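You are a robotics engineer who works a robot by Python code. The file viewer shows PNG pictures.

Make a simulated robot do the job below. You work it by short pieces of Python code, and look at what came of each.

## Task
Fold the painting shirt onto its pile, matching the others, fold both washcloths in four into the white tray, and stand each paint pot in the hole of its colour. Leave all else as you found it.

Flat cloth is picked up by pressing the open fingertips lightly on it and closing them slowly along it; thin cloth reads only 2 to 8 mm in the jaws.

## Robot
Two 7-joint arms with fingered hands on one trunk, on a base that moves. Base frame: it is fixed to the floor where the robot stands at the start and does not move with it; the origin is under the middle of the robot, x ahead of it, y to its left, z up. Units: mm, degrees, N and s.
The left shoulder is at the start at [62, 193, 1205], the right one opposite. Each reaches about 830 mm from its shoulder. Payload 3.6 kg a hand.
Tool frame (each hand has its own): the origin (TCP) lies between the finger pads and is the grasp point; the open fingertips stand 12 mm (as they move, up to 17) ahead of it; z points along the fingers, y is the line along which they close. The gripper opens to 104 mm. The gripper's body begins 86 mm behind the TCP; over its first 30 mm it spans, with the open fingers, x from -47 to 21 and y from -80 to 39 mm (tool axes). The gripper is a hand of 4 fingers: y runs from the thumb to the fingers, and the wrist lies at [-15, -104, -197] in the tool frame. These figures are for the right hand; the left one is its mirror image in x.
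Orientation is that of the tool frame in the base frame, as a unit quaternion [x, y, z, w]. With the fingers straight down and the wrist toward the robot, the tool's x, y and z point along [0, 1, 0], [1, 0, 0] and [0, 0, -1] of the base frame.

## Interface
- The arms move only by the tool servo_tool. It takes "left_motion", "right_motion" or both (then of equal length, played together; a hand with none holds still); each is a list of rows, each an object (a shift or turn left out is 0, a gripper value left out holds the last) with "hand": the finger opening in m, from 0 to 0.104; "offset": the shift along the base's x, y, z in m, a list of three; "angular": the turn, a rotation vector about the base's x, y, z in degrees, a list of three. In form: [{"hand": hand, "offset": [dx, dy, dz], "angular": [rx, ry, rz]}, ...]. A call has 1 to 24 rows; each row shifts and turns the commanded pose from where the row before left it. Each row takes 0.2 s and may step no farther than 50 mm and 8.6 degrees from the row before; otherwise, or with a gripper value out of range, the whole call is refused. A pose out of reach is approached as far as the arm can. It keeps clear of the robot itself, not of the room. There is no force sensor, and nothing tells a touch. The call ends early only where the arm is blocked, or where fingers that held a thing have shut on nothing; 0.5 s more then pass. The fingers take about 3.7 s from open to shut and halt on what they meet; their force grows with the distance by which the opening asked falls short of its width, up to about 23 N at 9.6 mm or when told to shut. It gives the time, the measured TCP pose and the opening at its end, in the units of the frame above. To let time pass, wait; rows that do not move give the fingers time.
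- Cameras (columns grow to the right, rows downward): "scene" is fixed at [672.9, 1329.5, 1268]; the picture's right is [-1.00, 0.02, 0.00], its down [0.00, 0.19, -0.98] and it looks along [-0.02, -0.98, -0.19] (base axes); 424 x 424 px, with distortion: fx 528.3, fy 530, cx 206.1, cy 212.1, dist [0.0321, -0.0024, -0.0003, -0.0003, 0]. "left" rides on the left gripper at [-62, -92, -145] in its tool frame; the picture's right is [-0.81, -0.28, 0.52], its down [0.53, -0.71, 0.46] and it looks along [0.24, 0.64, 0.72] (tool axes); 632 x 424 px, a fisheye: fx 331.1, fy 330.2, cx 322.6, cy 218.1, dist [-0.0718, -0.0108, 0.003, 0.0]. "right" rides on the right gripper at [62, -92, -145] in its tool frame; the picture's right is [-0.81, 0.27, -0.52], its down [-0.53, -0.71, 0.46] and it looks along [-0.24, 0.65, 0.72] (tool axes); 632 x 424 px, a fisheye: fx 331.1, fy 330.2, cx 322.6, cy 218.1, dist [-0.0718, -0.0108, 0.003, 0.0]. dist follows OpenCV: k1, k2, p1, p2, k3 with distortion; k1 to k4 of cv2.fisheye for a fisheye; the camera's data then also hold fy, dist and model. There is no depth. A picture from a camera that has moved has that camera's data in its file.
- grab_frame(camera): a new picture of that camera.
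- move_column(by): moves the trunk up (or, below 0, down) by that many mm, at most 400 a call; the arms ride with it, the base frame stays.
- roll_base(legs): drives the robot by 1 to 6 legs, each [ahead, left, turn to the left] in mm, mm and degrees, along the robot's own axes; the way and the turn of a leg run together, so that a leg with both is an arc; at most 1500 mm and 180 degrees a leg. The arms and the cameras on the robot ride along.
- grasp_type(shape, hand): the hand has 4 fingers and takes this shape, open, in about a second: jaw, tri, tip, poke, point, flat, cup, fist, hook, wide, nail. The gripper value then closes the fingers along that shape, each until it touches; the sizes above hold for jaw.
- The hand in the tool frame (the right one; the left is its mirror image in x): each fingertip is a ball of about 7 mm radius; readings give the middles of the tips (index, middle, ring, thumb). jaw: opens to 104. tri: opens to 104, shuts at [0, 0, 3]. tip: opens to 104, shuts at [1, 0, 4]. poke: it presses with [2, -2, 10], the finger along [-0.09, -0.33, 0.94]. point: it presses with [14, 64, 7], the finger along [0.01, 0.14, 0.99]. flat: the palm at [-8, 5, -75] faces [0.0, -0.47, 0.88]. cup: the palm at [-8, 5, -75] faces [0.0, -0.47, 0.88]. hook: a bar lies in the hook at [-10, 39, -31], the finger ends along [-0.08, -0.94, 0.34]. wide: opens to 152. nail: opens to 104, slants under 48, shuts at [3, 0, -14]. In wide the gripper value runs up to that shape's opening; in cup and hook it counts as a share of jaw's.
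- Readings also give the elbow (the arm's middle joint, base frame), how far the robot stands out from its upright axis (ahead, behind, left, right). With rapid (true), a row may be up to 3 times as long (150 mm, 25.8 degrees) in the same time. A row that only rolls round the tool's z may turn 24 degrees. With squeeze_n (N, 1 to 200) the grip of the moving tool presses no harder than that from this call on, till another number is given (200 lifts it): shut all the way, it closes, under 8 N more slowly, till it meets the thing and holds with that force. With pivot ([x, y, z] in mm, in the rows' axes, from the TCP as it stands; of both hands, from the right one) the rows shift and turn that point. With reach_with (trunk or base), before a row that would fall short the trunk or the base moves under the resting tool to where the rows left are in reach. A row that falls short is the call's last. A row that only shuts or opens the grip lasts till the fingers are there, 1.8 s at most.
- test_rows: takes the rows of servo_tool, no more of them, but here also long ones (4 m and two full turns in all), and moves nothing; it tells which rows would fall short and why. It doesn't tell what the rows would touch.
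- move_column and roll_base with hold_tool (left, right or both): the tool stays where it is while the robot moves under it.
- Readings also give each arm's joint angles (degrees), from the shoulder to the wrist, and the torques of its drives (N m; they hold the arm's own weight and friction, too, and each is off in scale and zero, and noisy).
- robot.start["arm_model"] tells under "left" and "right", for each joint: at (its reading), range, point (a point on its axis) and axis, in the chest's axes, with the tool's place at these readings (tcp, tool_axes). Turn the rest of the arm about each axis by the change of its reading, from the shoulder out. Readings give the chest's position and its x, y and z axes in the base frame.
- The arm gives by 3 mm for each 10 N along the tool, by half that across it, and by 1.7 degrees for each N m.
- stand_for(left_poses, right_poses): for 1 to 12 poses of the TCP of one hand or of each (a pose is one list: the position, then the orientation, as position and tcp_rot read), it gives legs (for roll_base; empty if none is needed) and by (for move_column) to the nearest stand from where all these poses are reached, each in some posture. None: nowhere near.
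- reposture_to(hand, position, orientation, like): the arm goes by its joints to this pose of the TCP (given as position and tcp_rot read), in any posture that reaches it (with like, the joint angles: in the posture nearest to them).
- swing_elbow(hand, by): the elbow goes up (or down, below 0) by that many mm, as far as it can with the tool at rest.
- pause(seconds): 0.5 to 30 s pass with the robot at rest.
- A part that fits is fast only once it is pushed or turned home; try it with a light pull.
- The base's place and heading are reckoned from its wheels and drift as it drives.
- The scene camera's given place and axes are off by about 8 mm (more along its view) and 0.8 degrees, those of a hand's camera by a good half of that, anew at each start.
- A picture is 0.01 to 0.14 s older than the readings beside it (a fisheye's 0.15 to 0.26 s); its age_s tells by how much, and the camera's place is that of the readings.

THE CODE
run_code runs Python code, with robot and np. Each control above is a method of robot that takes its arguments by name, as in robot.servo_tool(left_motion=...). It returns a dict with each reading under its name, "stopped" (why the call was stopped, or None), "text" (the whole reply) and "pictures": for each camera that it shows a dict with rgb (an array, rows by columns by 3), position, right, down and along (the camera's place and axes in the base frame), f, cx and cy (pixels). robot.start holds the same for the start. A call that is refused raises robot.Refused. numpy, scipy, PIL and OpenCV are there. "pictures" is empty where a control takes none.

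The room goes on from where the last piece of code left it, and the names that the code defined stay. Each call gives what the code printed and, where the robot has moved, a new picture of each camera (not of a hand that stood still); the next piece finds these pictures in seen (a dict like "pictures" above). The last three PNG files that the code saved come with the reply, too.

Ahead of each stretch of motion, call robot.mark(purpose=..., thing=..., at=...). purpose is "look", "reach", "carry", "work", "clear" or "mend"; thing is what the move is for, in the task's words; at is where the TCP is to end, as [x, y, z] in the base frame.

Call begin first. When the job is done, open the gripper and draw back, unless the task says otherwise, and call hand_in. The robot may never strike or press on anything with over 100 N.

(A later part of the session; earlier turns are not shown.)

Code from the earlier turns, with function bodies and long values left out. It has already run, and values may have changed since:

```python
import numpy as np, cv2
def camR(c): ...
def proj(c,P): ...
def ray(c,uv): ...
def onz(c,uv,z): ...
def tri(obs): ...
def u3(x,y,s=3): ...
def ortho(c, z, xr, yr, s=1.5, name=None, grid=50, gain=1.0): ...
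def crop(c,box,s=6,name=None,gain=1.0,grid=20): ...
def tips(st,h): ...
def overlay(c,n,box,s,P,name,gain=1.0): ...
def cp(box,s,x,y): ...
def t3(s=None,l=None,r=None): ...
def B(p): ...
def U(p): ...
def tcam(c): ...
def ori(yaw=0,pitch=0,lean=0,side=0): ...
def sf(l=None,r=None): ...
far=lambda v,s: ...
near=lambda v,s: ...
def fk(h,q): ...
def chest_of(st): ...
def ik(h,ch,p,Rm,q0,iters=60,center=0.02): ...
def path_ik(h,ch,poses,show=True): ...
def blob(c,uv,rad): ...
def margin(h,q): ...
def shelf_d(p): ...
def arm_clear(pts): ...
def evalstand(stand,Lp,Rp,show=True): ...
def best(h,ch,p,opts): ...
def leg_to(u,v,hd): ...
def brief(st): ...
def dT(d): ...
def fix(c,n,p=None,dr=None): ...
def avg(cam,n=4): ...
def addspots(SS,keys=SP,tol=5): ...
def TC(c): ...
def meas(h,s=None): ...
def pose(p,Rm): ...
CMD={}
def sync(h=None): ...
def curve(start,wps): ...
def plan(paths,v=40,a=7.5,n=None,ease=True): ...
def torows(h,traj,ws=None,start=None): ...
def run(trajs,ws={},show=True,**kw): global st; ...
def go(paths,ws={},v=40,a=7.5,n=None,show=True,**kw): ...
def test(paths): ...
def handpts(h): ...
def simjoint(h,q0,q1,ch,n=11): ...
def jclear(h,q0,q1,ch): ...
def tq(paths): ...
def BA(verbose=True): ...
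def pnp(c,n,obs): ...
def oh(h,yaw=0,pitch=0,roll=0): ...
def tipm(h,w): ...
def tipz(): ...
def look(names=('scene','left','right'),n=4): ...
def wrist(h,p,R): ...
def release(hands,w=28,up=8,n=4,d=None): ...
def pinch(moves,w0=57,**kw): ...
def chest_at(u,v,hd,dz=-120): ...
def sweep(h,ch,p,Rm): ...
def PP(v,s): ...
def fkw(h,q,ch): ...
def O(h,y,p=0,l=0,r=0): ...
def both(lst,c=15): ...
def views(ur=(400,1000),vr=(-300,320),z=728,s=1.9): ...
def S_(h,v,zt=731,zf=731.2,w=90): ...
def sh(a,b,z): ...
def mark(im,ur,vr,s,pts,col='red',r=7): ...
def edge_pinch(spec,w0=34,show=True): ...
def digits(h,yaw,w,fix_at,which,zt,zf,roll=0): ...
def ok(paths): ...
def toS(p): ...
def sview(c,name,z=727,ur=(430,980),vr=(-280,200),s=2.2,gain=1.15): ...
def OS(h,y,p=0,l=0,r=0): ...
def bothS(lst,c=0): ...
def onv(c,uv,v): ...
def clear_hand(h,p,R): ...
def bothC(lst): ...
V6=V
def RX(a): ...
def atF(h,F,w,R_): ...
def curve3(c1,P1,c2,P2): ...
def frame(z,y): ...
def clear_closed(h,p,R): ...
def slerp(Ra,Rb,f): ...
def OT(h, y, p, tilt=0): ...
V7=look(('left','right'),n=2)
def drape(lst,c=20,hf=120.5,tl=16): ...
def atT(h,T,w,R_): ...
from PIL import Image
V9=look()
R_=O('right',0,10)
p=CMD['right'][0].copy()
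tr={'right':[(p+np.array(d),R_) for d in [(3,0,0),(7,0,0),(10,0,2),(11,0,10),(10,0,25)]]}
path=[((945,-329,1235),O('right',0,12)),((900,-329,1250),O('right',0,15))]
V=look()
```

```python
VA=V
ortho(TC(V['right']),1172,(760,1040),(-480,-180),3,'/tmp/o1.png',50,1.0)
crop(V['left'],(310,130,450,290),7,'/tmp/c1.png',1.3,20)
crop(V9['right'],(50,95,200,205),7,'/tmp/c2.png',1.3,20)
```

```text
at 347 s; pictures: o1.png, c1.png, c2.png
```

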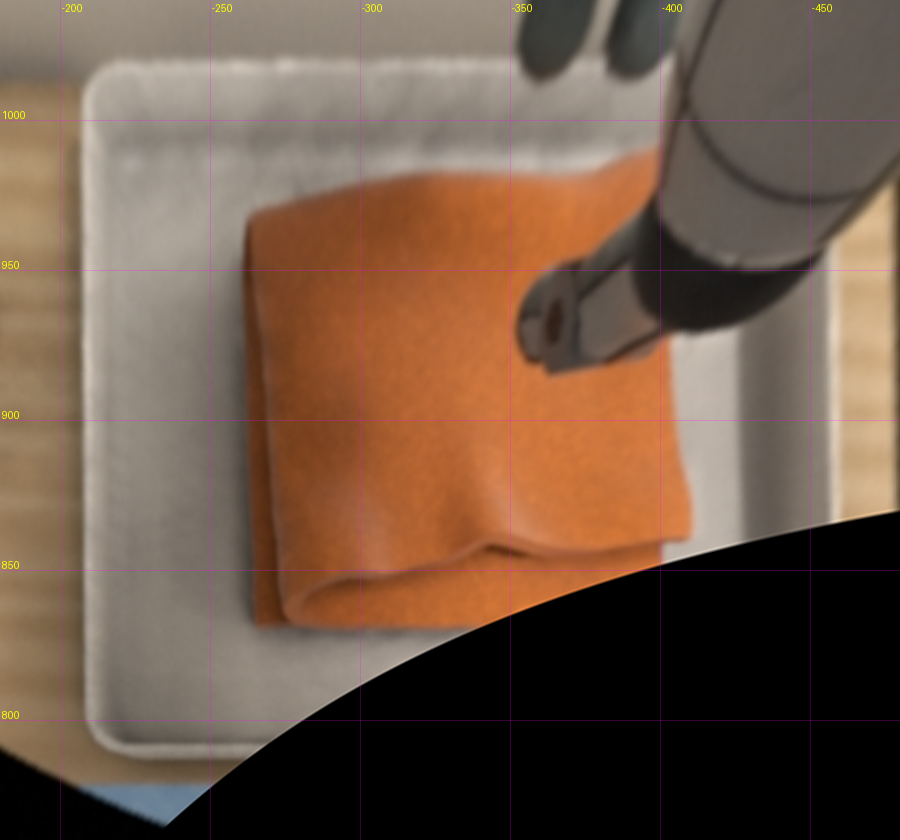

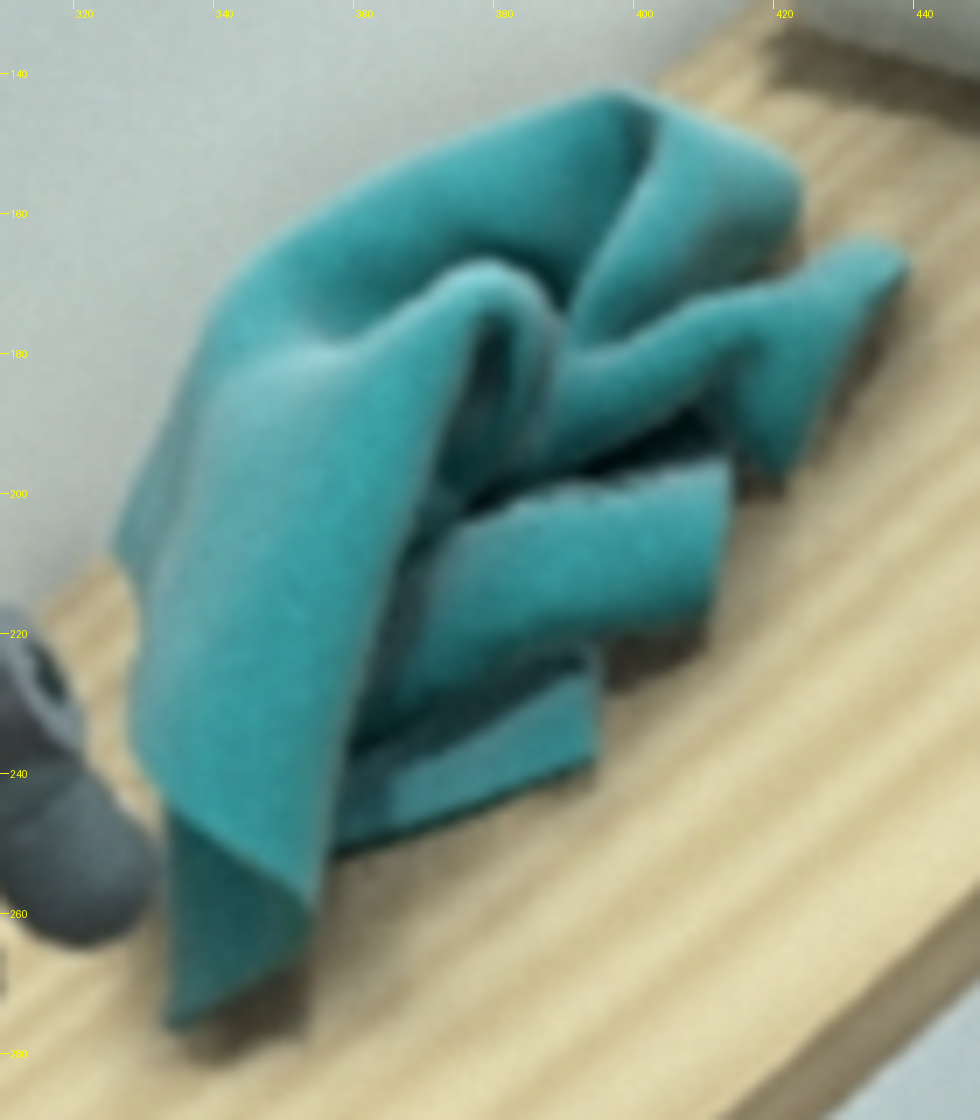

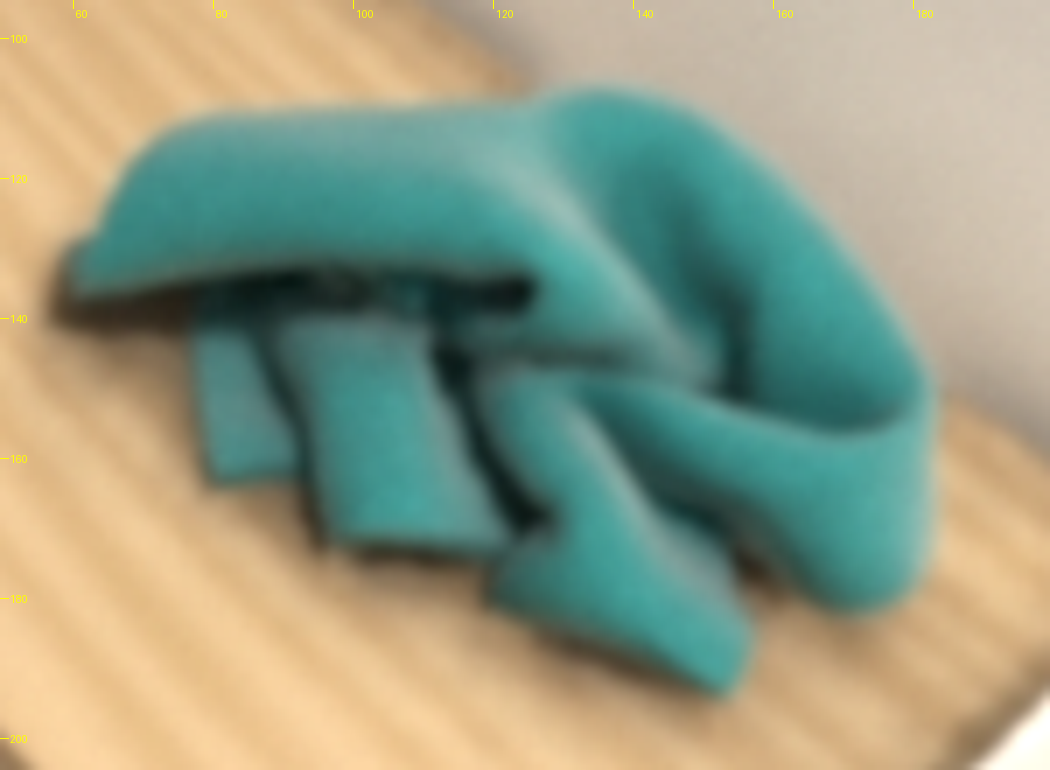

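```python
L=TC(V['left']); Rr=TC(V['right']); R9=TC(V9['right'])
def lc(x,y): return (440+x/7-0.5,35+y/7-0.5)
print('top free corner',tri([(L,lc(738,243)),(Rr,(341,416))]))
print('wave',tri([(L,lc(622,355)),(Rr,(260,391))]))
print('near-left bottom',tri([(L,lc(562,655)),(Rr,(138.5,369))]))
print('far-left',tri([(L,lc(102,520)),(Rr,(209,230))]))
print('ear',tri([(L,lc(545,435)),(Rr,(183,371))]))
print('puff',onv(L,lc(400,185),-400), onv(L,lc(400,185),-390))
print('2nd corner',onv(L,lc(820,290),-400), onz(L,lc(820,290),1168))
print('teal:')
for n,a,b in [('A tip',(334,276),(60,129)),('A fold',(354,259),(61,137)),('B',(394.5,238),(79.5,163.5)),('C1',(410.5,219),(96,172)),('C2',(413.5,195),(122,172.5)),('D1',(422,198),(119.5,180)),('D2',(439.5,167.5),(153,194))]:
    print(n,tri([(L,a),(R9,b)]))
```

```text
top free corner (array([ 859.4, -405.5, 1177.9]), [0.5910940598108227, 1.445984941212476])
wave (array([ 854. , -338.8, 1182.9]), [0.4525265349362181, 1.1357134144357715])
near-left bottom (array([ 835. , -266.5, 1159. ]), [0.3760704307143927, 0.840868165156099])
far-left (array([ 967. , -263.4, 1171.5]), [0.37080437525424714, 0.7157803182266063])
ear (array([ 838.9, -289.1, 1193.3]), [0.058441648564876755, 0.1509353714152271])
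puff [ 965.5 -400.  1189.3] [ 955.  -390.  1194.3]
2nd corner [ 835.8 -400.  1170.8] [ 839.4 -405.1 1168. ]
teal:
A tip (array([ 872.9,   32.8, 1155.8]), [0.14100315051683257, 0.11595049705348377])
A fold (array([ 849.5,    0.3, 1171.2]), [1.356804388697736, 1.1409376199240044])
B (array([ 852.6,  -49.2, 1155.5]), [0.46024588393046606, 0.4112809107296199])
C1 (array([ 860.1,  -78.2, 1156. ]), [0.29106544553308694, 0.26702101849628573])
C2 (array([ 888.5, -104.5, 1159.1]), [0.2805815547180483, 0.2671402287919317])
D1 (array([ 879.5, -109.2, 1153.9]), [0.5301891457547032, 0.5091191368065432])
D2 (array([ 896.7, -157.8, 1157.3]), [0.2502969352681843, 0.25969767563823515])
at 347 s; pictures: none, as the robot has not moved
```

```python
R_=O('right',0,4)
robot.mark(purpose='work',thing='orange washcloth',at=[float(x) for x in B((868,-368,1179))])
path=[((890,-362,1210),O('right',0,7)),((887,-368,1188),R_),((886,-368,1179.5),R_)]
ok({'right':path}); go({'right':path},{'right':8},v=16,show=False)
go({'right':[((870,-368,1179),R_)]},v=5,n=4,show=True)
st=robot.pause(seconds=0.5)
V=look(('left','right'))
tipz()
crop(V['left'],(440,35,600,150),7,'/tmp/c1.png',1.1,0)
Image.fromarray(np.clip(V['right']['rgb'],0,255).astype(np.uint8)).resize((1264,848),Image.LANCZOS).save('/tmp/v_right.png')
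```

```text
right err [ 0.4 -0.8  0.3] 0.3 deg
t 349.8 stopped None base [ 213. -129.] -0.1 chest [ 259. -129. 1201.]
left tcp [ 702.6   16.  1279.9] w 28.7 q [138.  55. -67. 118.  77. -84.  51.] elb [ 461.  303. 1280.] tq [10.81, -2.12, 5.69, -2.55]
     tips [[-6.1, 21.6, 3.7], [10.8, 22.6, 3.9], [27.9, 21.3, 1.7], [-0.1, -23.2, 3.3]]
right tcp [ 870.7 -369.5 1179.3] w 5.7 q [128.  42. -76.  75.  71. -79.  32.] elb [ 520. -510. 1252.] tq [13.43, -1.85, 6.6, -0.52]
     tips [[6.5, 9.6, 4.0], [-11.4, 9.6, 4.7], [-26.5, 4.4, -0.1], [0.9, -8.4, 2.8]]
NOTE ["right joints allow a turn about the tool's z of: [90.0, -60.0]"]
left [1283.8 1284.  1285.6 1268.9] [10.68, -2.16, 5.69, -2.57, -0.6, 0.59, -0.03]
right [1175.9 1175.2 1179.7 1176.3] [13.77, -1.98, 6.53, -0.5, -0.28, 0.33, -0.19]
at 350 s; pictures: scene, right, c1.png, v_right.png
```

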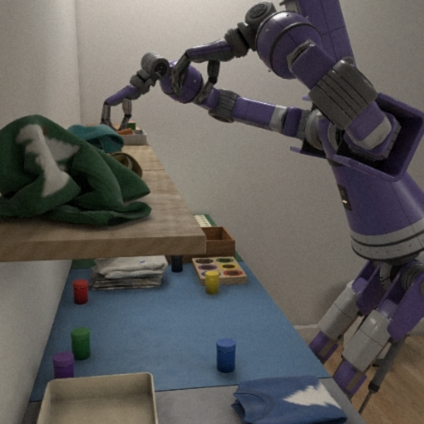

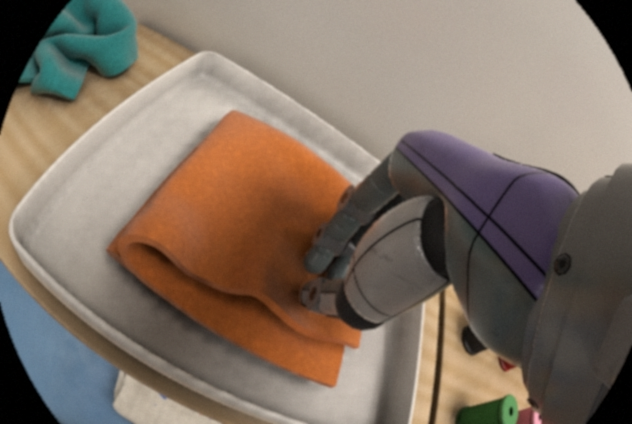

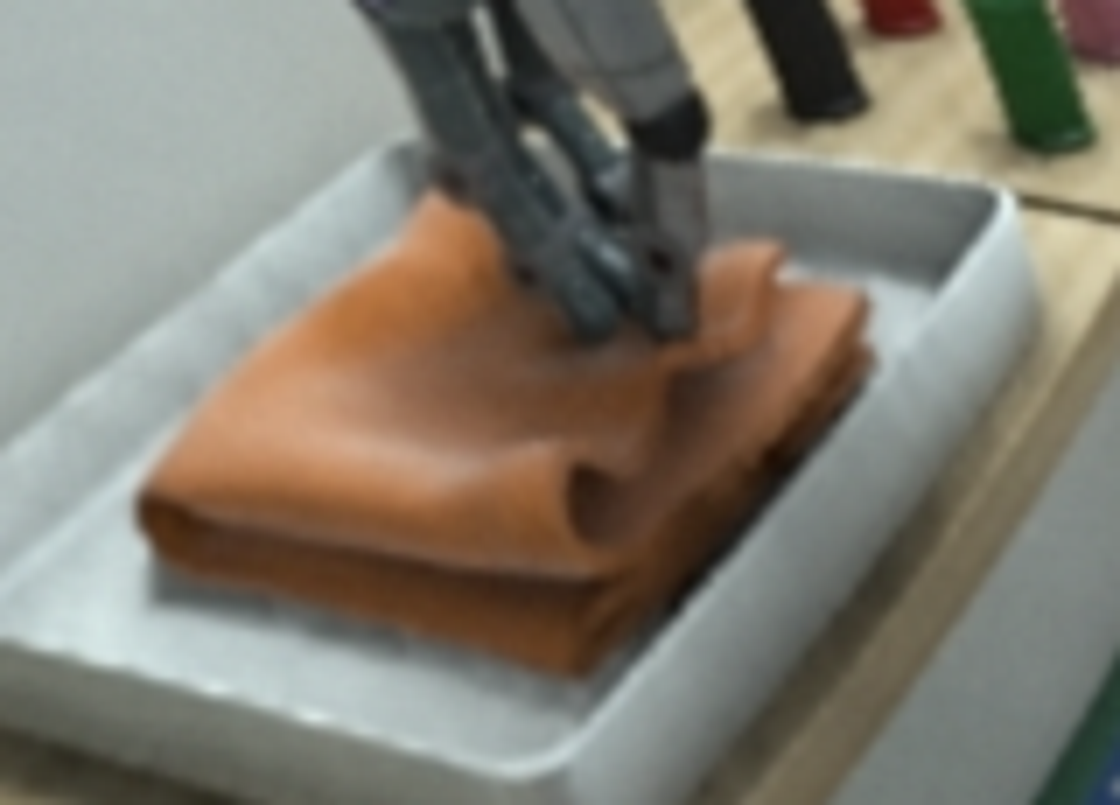

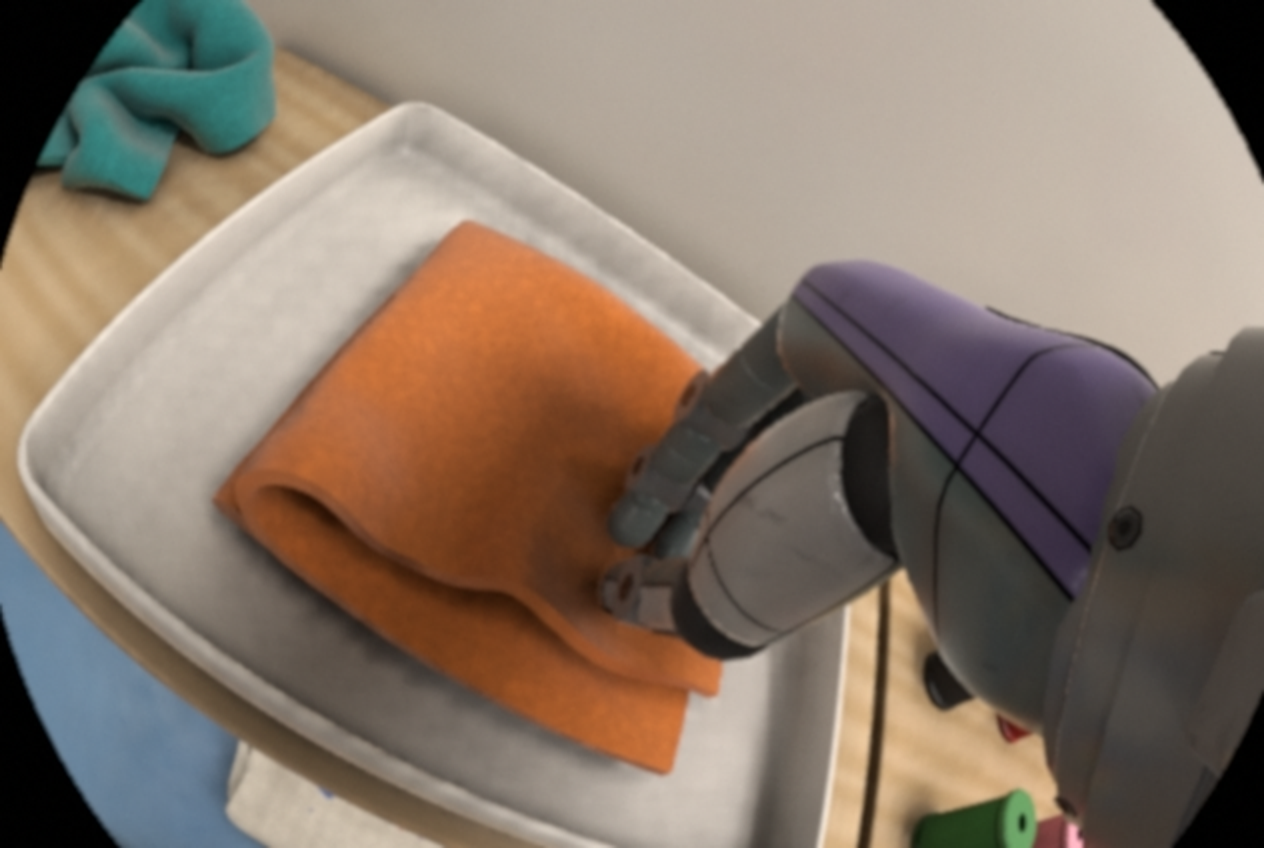

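```python
L=TC(V['left']); Rr=TC(V['right'])
e=tri([(L,lc(555,445)),(Rr,(142.5,241.5))]); print('ear',e)
print('corner',tri([(L,lc(585,675)),(Rr,(108,249))]))
R_=O('right',0,4)
robot.mark(purpose='work',thing='orange washcloth',at=[float(x) for x in B((845,-280,1179))])
eu,ev=e[0][:2]
path=[((866,-362,1200),R_),((eu+12,ev-25,1212),R_),((eu+8,ev-5,1203),R_),((eu+8,ev+2,1186),R_),((eu+8,ev+3,1179),R_)]
print(path and [np.round(p[0]) for p in path], tq({'right':path}))
```

```text
ear (array([ 828.6, -282.5, 1195.7]), [1.1746372389138333, 3.9362127088623504])
corner (array([ 827.5, -263. , 1158.9]), [0.9553233876691386, 2.530503123227452])
[array([ 866, -362, 1200]), array([ 841., -307., 1212.]), array([ 837., -287., 1203.]), array([ 837., -280., 1186.]), array([ 837., -279., 1179.])] ['every row is in reach']
at 350 s; pictures: scene
```

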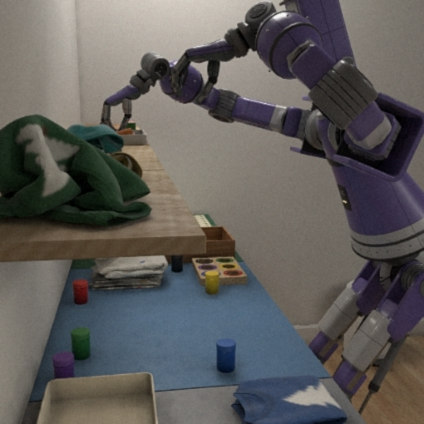

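```python
path=[((866,-362,1200),R_),((845,-310,1214),R_),((840,-288,1205),R_),((840,-280,1188),R_),((840,-277,1178),R_)]
ok({'right':path}); go({'right':path},v=16,show=False)
go({'right':[((848,-277,1177.5),R_)]},v=4,n=3,show=False)
robot.mark(purpose='clear',thing='orange washcloth',at=[float(x) for x in B((800,-240,1270))])
path=[((848,-277,1205),R_),((800,-240,1270),O('right',12,20))]
ok({'right':path}); go({'right':path},{'right':30},v=30,show=True)
st=robot.pause(seconds=0.5)
V=look(('left','right'))
crop(V['left'],(440,35,600,150),7,'/tmp/c1.png',1.1,0)
Image.fromarray(np.clip(V['right']['rgb'],0,255).astype(np.uint8)).resize((1264,848),Image.LANCZOS).save('/tmp/v_right.png')
```

```text
right err [ 0.2 -0.9  0.3] 0.5 deg
t 355.2 stopped None base [ 213. -129.] -0.1 chest [ 259. -128. 1202.]
left tcp [ 702.8   16.  1279.8] w 28.7 q [138.  55. -67. 118.  77. -84.  51.] elb [ 460.  303. 1280.] tq [11.15, -2.11, 5.76, -2.67]
     tips [[-6.1, 21.6, 3.7], [10.8, 22.6, 3.9], [27.9, 21.3, 1.7], [-0.1, -23.2, 3.3]]
right tcp [ 800.4 -241.6 1270.3] w 29.4 q [134.  42. -72. 100.  67. -78.  47.] elb [ 511. -510. 1281.] tq [12.74, -1.32, 7.68, -2.01]
     tips [[5.4, 22.3, 4.0], [-11.2, 23.5, 3.4], [-27.3, 21.5, -0.4], [-0.4, -22.8, 2.3]]
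NOTE ["right joints allow a turn about the tool's z of: [130.0, -110.0]"]
at 356 s; pictures: scene, right, c1.png, v_right.png
```

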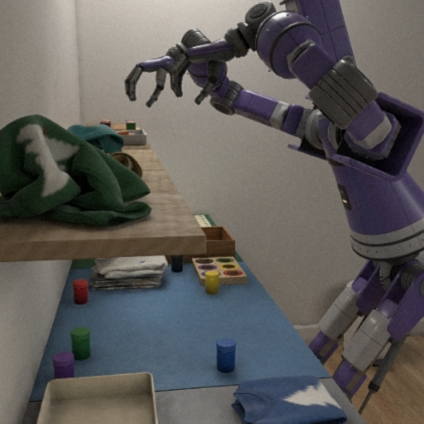

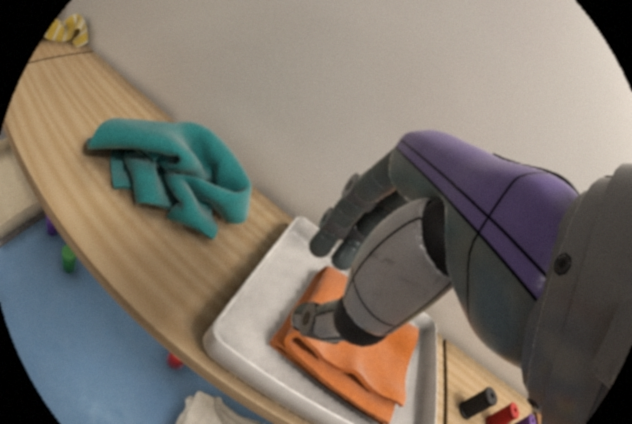

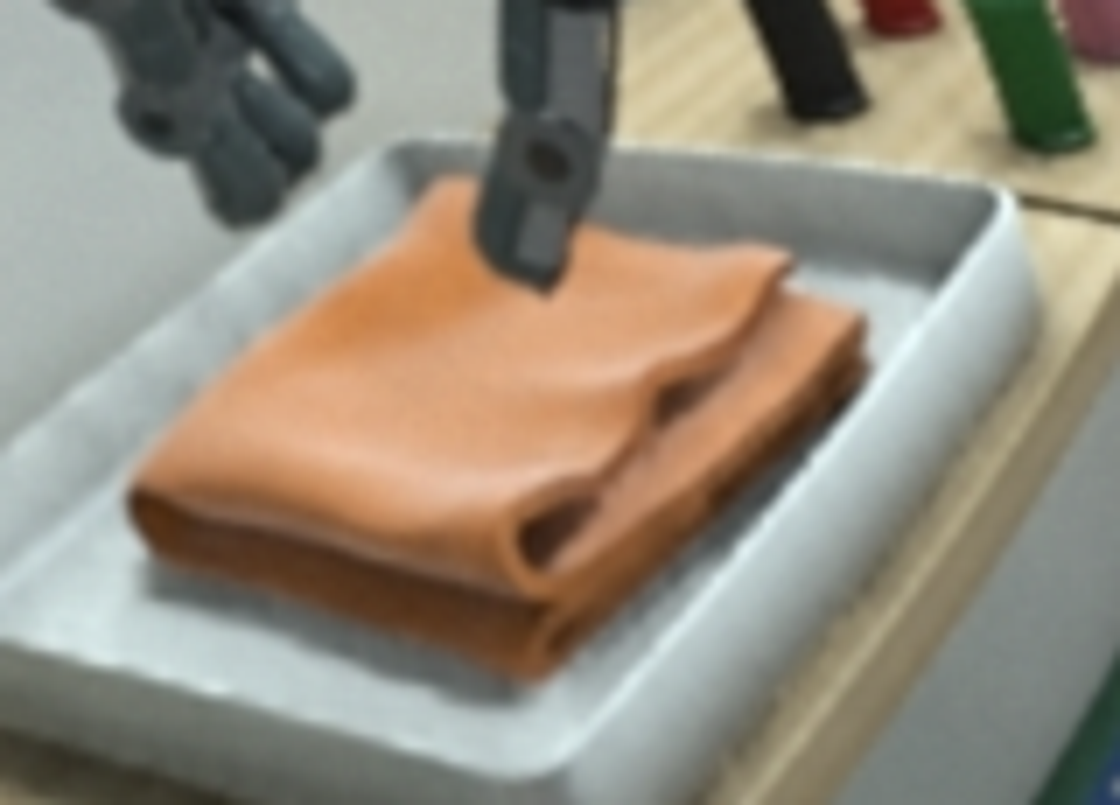

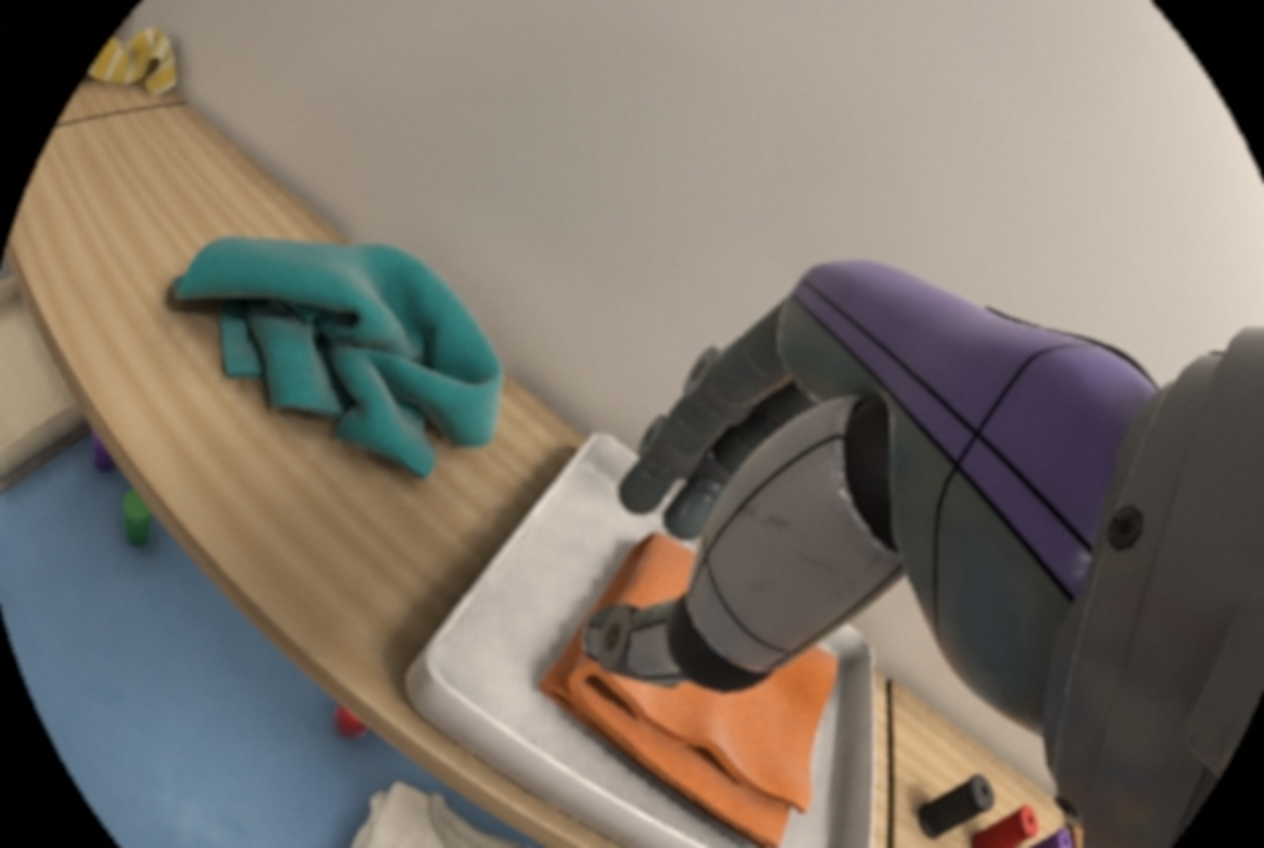

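```python
VB=look(('left','right'),8)
crop(VB['right'],(75,110,260,245),6,'/tmp/c1.png',1.7,20)
crop(VB['left'],(315,135,445,285),7,'/tmp/c2.png',1.7,20)
for nm in ['V5','V6','V7','V8']:
    if nm in globals():
        for k,c in globals()[nm].items():
            c2=TC(c); print(nm,k,np.round(c2['position']),np.round(np.ravel(proj(c2,np.array([[900,-40,1170.]])))))
```

```text
V6 scene [ 853. 1224. 1270.] [102. 144.]
V6 left [ 490.  140. 1389.] [435. 119.]
V6 right [ 487.  -80. 1389.] [294. 185.]
V7 left [ 489.  136. 1429.] [481. 196.]
V7 right [ 483.  -17. 1415.] [251. 244.]
V8 scene [ 853. 1224. 1270.] [102. 144.]
V8 left [ 559.  -14. 1385.] [366. 219.]
V8 right [ 588. -278. 1430.] [100. 139.]
at 356 s; pictures: c1.png, c2.png
```

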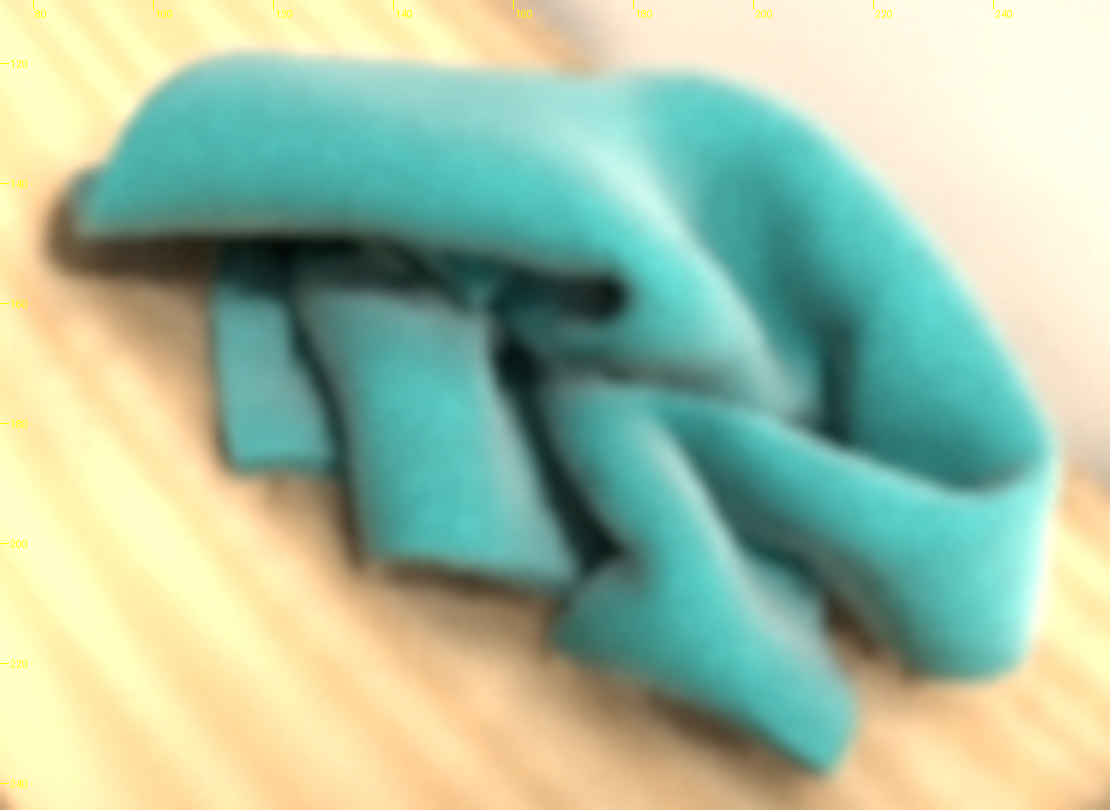

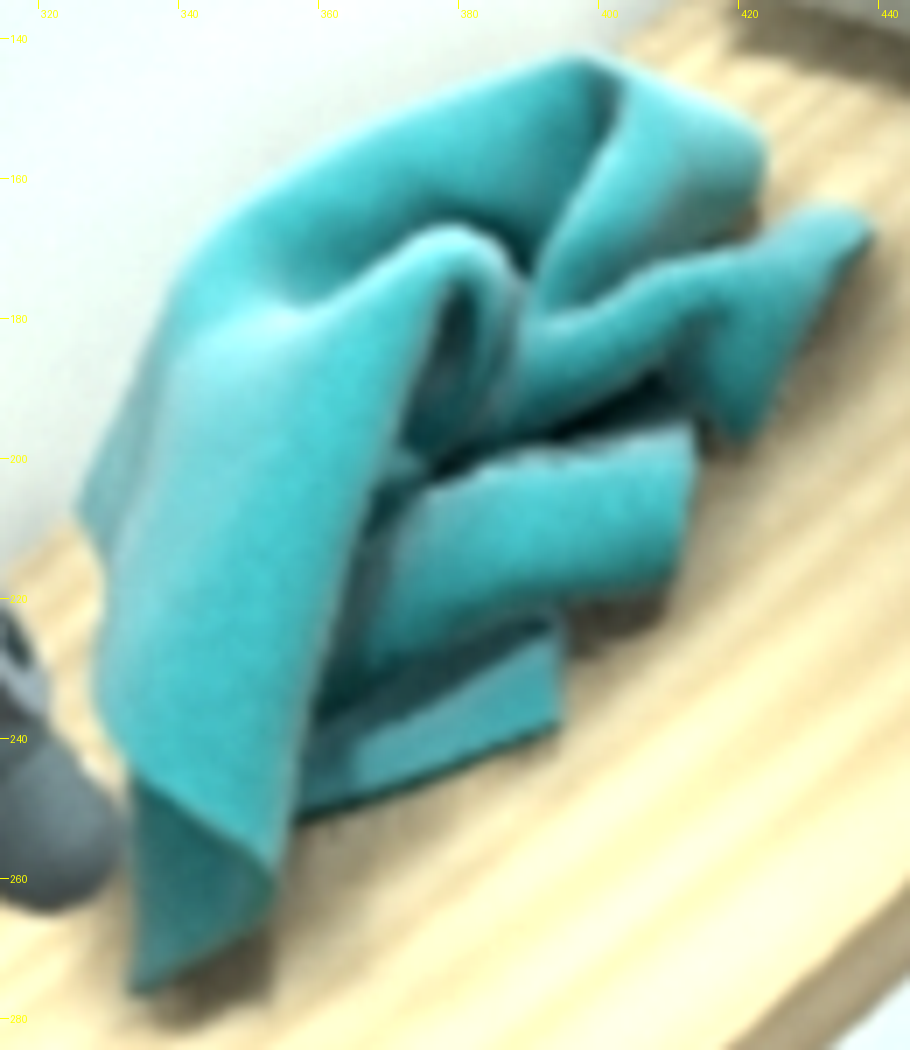

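```python
crop(V6['left'],(385,70,485,170),9,'/tmp/c1.png',1.7,20)
crop(V7['left'],(435,150,525,245),9,'/tmp/c2.png',1.7,20)
crop(V6['right'],(245,135,355,225),9,'/tmp/c3.png',1.7,20)
```

```text
at 356 s; pictures: c1.png, c2.png, c3.png
```

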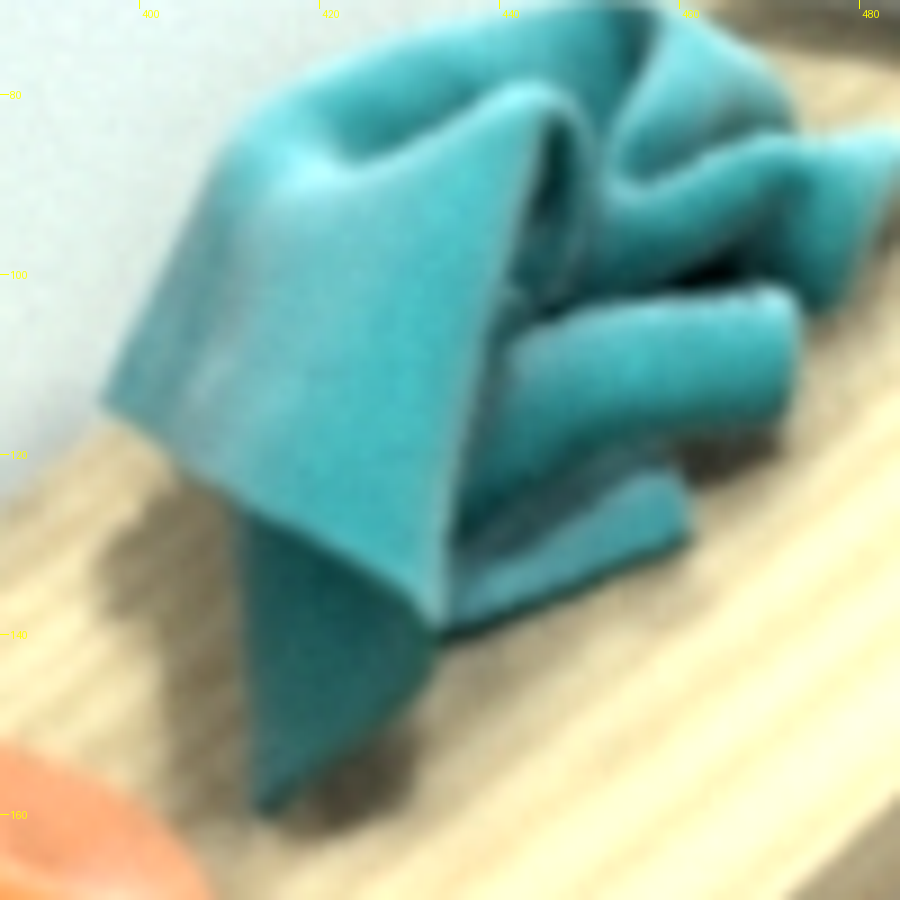

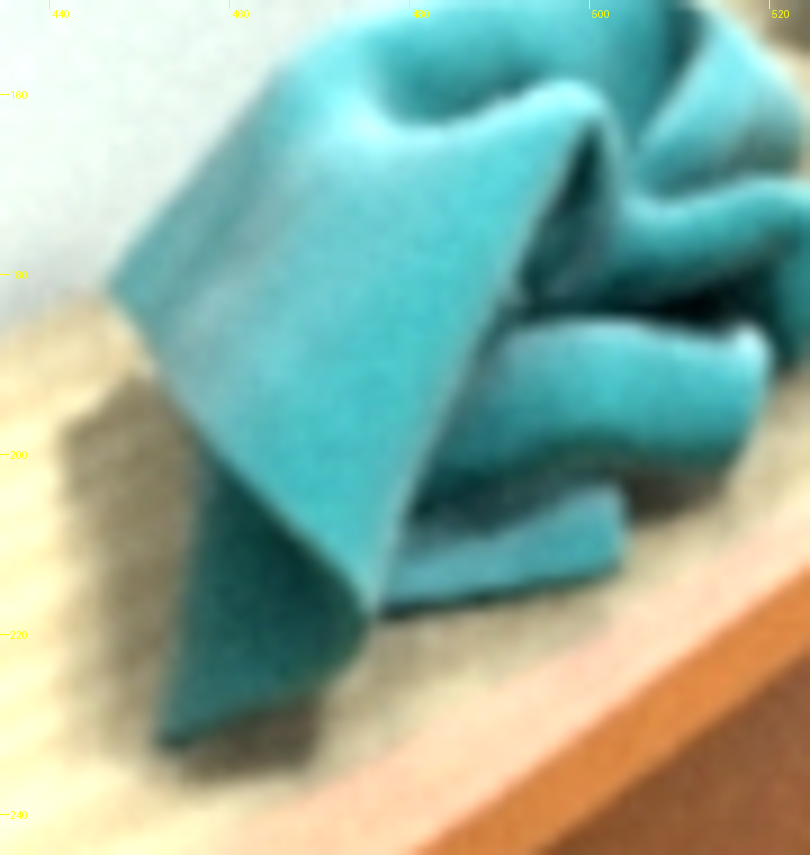

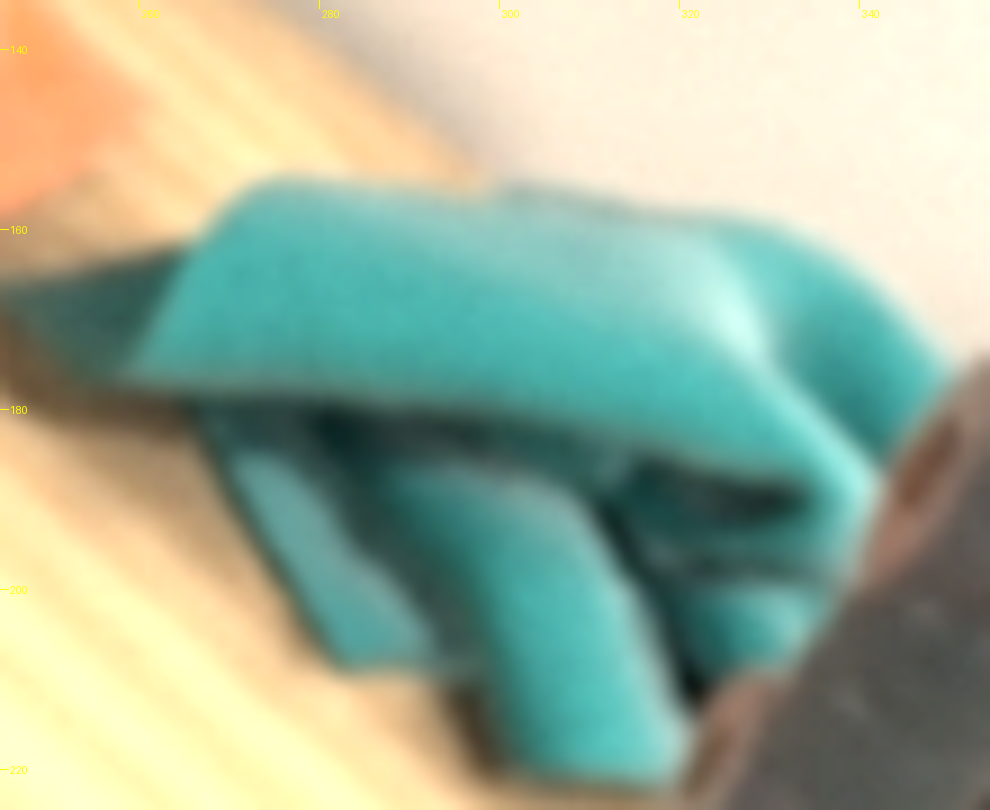

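```python
c6l,c7l,c6r=TC(V6['left']),TC(V7['left']),TC(V6['right']); cbl,cbr=TC(VB['left']),TC(VB['right'])
def px(box,s,pts): return [(box[0]+x/s-0.5,box[1]+y/s-0.5) for x,y in pts]
near_bl=px((315,135),7,[(275,862),(300,760),(330,640),(370,490),(410,360),(450,270),(490,260),(510,330),(500,420)])
near_br=px((75,110),6,[(80,232),(200,232),(330,238),(450,255),(560,268),(620,275),(632,300),(600,328),(540,335)])
print('near edge'); print(np.round(curve3(cbl,near_bl,cbr,near_br)))
left_6l=px((385,70),9,[(440,620),(380,580),(300,538),(230,495),(165,450),(102,403)])
left_bl=px((315,135),7,[(275,862),(210,815),(140,775),(100,710),(95,650),(105,580),(78,510)])
print('fold end',tri([(c6l,left_6l[-1]),(cbl,left_bl[-1])]))
left_br=px((75,110),6,[(80,232),(110,165),(150,95),(210,55),(300,52)])
print('left edge'); print(np.round(curve3(c6l,left_6l[:4],cbr,left_br)))
print('A1',tri([(c6l,left_6l[0]),(cbl,near_bl[0]),(cbr,near_br[0]),(c6r,px((245,135),9,[(125,372)])[0])]))
print('A2',tri([(c6l,px((385,70),9,[(258,812)])[0]),(cbl,px((315,135),7,[(133,993)])[0]),(c6r,px((245,135),9,[(0,290)])[0])]))
print('B',tri([(c6l,px((385,70),9,[(692,540)])[0]),(cbl,px((315,135),7,[(562,722)])[0]),(cbr,px((75,110),6,[(230,470)])[0])]))
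print('B edge',onz(cbl,px((315,135),7,[(295,820)])[0],1154),onz(cbr,px((75,110),6,[(213,290)])[0],1154),onz(cbr,px((75,110),6,[(335,468)])[0],1155))
```

```text
near edge
[[ 859.    0. 1167.]
 [ 867.  -13. 1174.]
 [ 878.  -30. 1181.]
 [ 947.  -58. 1157.]
 [ 922.  -75. 1187.]
 [ 895.  -86. 1209.]
 [ 892.  -91. 1208.]
 [ 885.  -86. 1199.]
 [ 831.  -65. 1220.]]
fold end (array([ 970.1,  -12. , 1183.9]), [0.0698511022794139, 0.0370732266031973])
left edge
[[ 848.   -1. 1176.]
 [ 854.    2. 1184.]
 [ 865.    6. 1193.]
 [ 884.    5. 1196.]]
A1 (array([ 847.4,   -1. , 1174.9]), [1.230121613990999, 1.147402560706001, 2.3275048050460443, 0.3266745138909742])
A2 (array([ 877.1,   31.9, 1153.1]), [0.3649625238781572, 1.8565350375388123, 1.2397864503853204])
B (array([ 853.7,  -49.7, 1154.9]), [0.14038356714810138, 0.36993280381291527, 0.5718279398099925])
B edge [ 883.7   -6.1 1154. ] [ 880.7   -9.6 1154. ] [ 871.4  -59.8 1155. ]
at 356 s; pictures: none, as the robot has not moved
```

```python
dk6=px((385,70),9,[(258,812),(300,790),(350,750),(400,715),(428,680),(440,635)])
dk7=px((435,150),9,[(158,745),(220,730),(280,705),(335,680),(360,650),(372,615)])
dkb=px((315,135),7,[(133,993),(170,975),(210,950),(250,925),(270,900),(277,865)])
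dkr=px((245,135),9,[(0,295),(25,330),(55,360),(90,378),(125,378)])
print(np.round(curve3(c6l,dk6,c6r,dkr)))
print(np.round(curve3(c7l,dk7,c6r,dkr)))
print(np.round(curve3(c6l,dk6,cbl,dkb)))
print(np.round(curve3(c7l,dk7,cbl,dkb)))
print('flat assumption'); 
for c,P in ((c6l,dk6),(c7l,dk7),(cbl,dkb),(c6r,dkr)): print(np.round([onz(c,p,1154)[:2] for p in P]).tolist())
# left boundary of the dark piece
l6=px((385,70),9,[(258,812),(248,700),(240,600),(232,505)]); lb=px((315,135),7,[(133,993),(132,900),(132,780)]); lr=px((245,135),9,[(0,285),(90,268),(195,243)])
print(np.round(curve3(c6l,l6,c6r,lr))); print(np.round(curve3(c6l,l6,cbl,lb)))
ortho(cbl,1150,(800,1030),(-200,80),3.5,'/tmp/o1.png',25,1.3)
crop(avg('scene',8),(55,115,135,165),12,'/tmp/c1.png',1.8,10)
```

```text
[[ 923.   19. 1126.]
 [ 900.   17. 1138.]
 [ 879.   12. 1150.]
 [ 849.   12. 1168.]
 [ 826.   14. 1183.]
 [ 851.   -1. 1172.]]
[[ 884.   29. 1148.]
 [ 871.   21. 1154.]
 [ 856.   15. 1164.]
 [ 848.    7. 1168.]
 [ 849.    2. 1170.]
 [ 848.   -2. 1174.]]
[[ 871.   33. 1157.]
 [ 869.   26. 1156.]
 [ 861.   18. 1161.]
 [ 868.    5. 1156.]
 [ 852.    4. 1168.]
 [ 820.   11. 1191.]]
[[ 870.   33. 1158.]
 [ 874.   21. 1152.]
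 [ 871.   10. 1153.]
 [ 845.    9. 1171.]
 [ 821.   12. 1191.]
 [ 790.   21. 1217.]]
flat assumption
[[876.0, 32.0], [873.0, 25.0], [873.0, 14.0], [871.0, 4.0], [874.0, -4.0], [882.0, -13.0]]
[[875.0, 31.0], [871.0, 22.0], [869.0, 11.0], [868.0, 0.0], [872.0, -7.0], [879.0, -13.0]]
[[875.0, 34.0], [872.0, 27.0], [871.0, 19.0], [869.0, 11.0], [871.0, 6.0], [877.0, 1.0]]
[[875.0, 29.0], [872.0, 22.0], [871.0, 15.0], [873.0, 9.0], [880.0, 6.0]]
[[ 879.   31. 1153.]
 [ 888.   20. 1164.]
 [ 891.   11. 1176.]
 [ 876.    7. 1190.]]
[[ 871.   33. 1157.]
 [ 882.   22. 1167.]
 [ 892.   11. 1176.]
 [ 867.   10. 1197.]]
at 356 s; pictures: o1.png, c1.png
```

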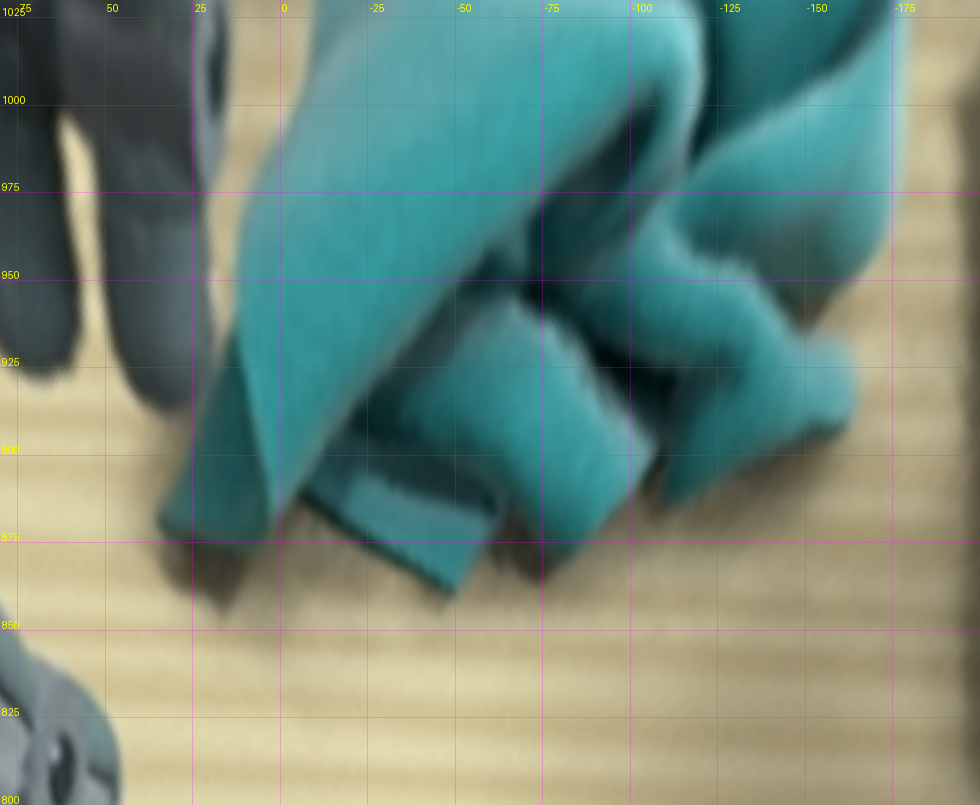

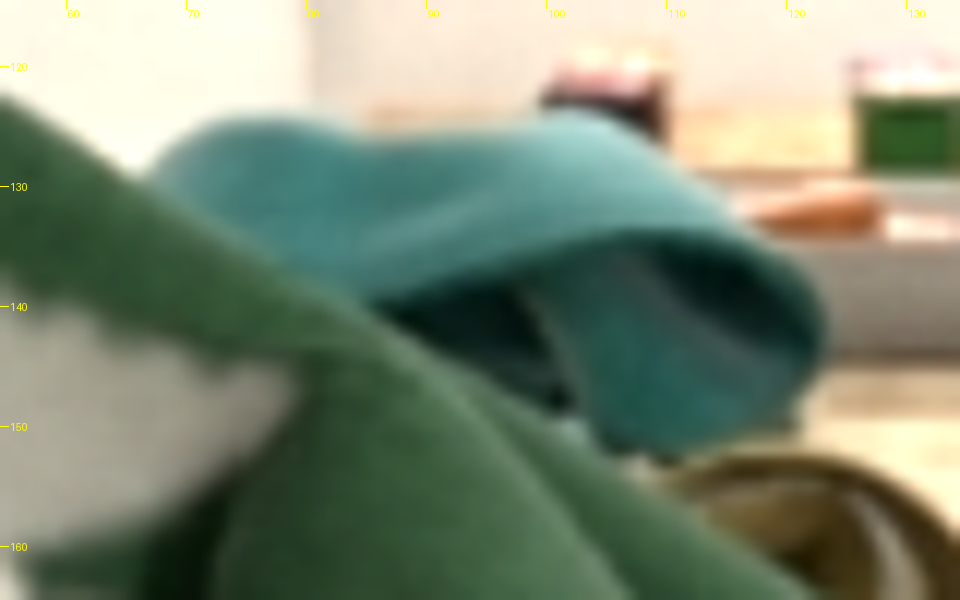

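```python
for yw in (-20,-10,0):
    R_=OT('left',yw,33,5)
    p,_=atT('left',(864,12,1159.5),4,R_)
    print(yw,np.round(p),'clear',clear_hand('left',p,R_),clear_closed('left',p,R_))
    print(tq({'left':[((800,25,1240),R_),(p,R_)]}))
    evalstand((213,-128,0,-10),[(p,R_)],[])
    tips=np.array([[-6,9.5,4],[11,9.5,4],[27,9.5,0],[0,-9.5,3]])@R_.T+p; print(np.round(tips))
print(robot.start['arm_model']['left'].keys() if isinstance(robot.start['arm_model']['left'],dict) else '')
print([j['range'] for j in robot.start['arm_model']['left']['joints']] if 'joints' in robot.start['arm_model']['left'] else robot.start['arm_model']['left'])
```

```text
-20 [ 870.   15. 1167.] clear 5.625768472380059 0.0
['every row is in reach']
   left [ 870.    14.8 1167. ] m 33 [ 137.   35. -102.  102.   38.  -82.   95.] elb [ 533.  220. 1287.] ez 1030..1418 shelf 164
[[ 882.   13. 1169.]
 [ 876.   29. 1168.]
 [ 868.   43. 1170.]
 [ 864.   12. 1160.]]
-10 [ 870.   14. 1167.] clear 6.187428410640223 0.0
['every row is in reach']
   left [ 870.2   13.8 1167.1] m 39 [128.  41. -91. 105.  34. -75.  84.] elb [ 524.  249. 1249.] ez 1023..1402 shelf 166
[[ 881.   10. 1169.]
 [ 878.   26. 1168.]
 [ 873.   42. 1170.]
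 [ 864.   12. 1160.]]
0 [ 870.   13. 1167.] clear 6.832236924681638 0.0
['every row is in reach']
   left [ 870.3   12.7 1167.2] m 38 [ 96.  38. -49. 106.  26. -76.  54.] elb [ 529.  238. 1126.] ez 1020..1394 shelf 164
[[ 880.    7. 1169.]
 [ 880.   24. 1168.]
 [ 878.   40. 1170.]
 [ 864.   12. 1160.]]
dict_keys(['at', 'range', 'point', 'axis', 'slides', 'tcp', 'tool_axes'])
{'at': [30.59, 133.17, 55.4, 109.55, -51.43, 90.57, -129.13], 'range': [[-66.0, 170.0], [-23.0, 147.0], [-147.0, 147.0], [2.0, 144.0], [-164.0, 164.0], [-115.0, 115.0], [-172.0, 172.0]], 'point': [[20.0, 124.6, 0.0], [20.0, 192.6, 0.0], [-12.6, 260.9, 55.1], [-83.3, 403.7, 207.3], [-64.4, 346.9, 283.1], [-7.8, 195.1, 393.2], [40.8, 195.2, 367.3]], 'axis': [[0.0, -1.0, 0.0], [0.8609, 0.0, 0.5088], [0.3481, -0.7293, -0.589], [0.9193, 0.3885, 0.0624], [-0.2893, 0.7748, -0.5622], [0.3647, 0.6322, 0.6836], [-0.8821, -0.0004, 0.471]], 'slides': [False, False, False, False, False, False, False], 'tcp': [170.0, 180.2, 258.3], 'tool_axes': [[-0.001, 1.0, -0.0011], [0.907, 0.0014, 0.421], [0.421, -0.0006, -0.907]]}
at 356 s; pictures: scene
```

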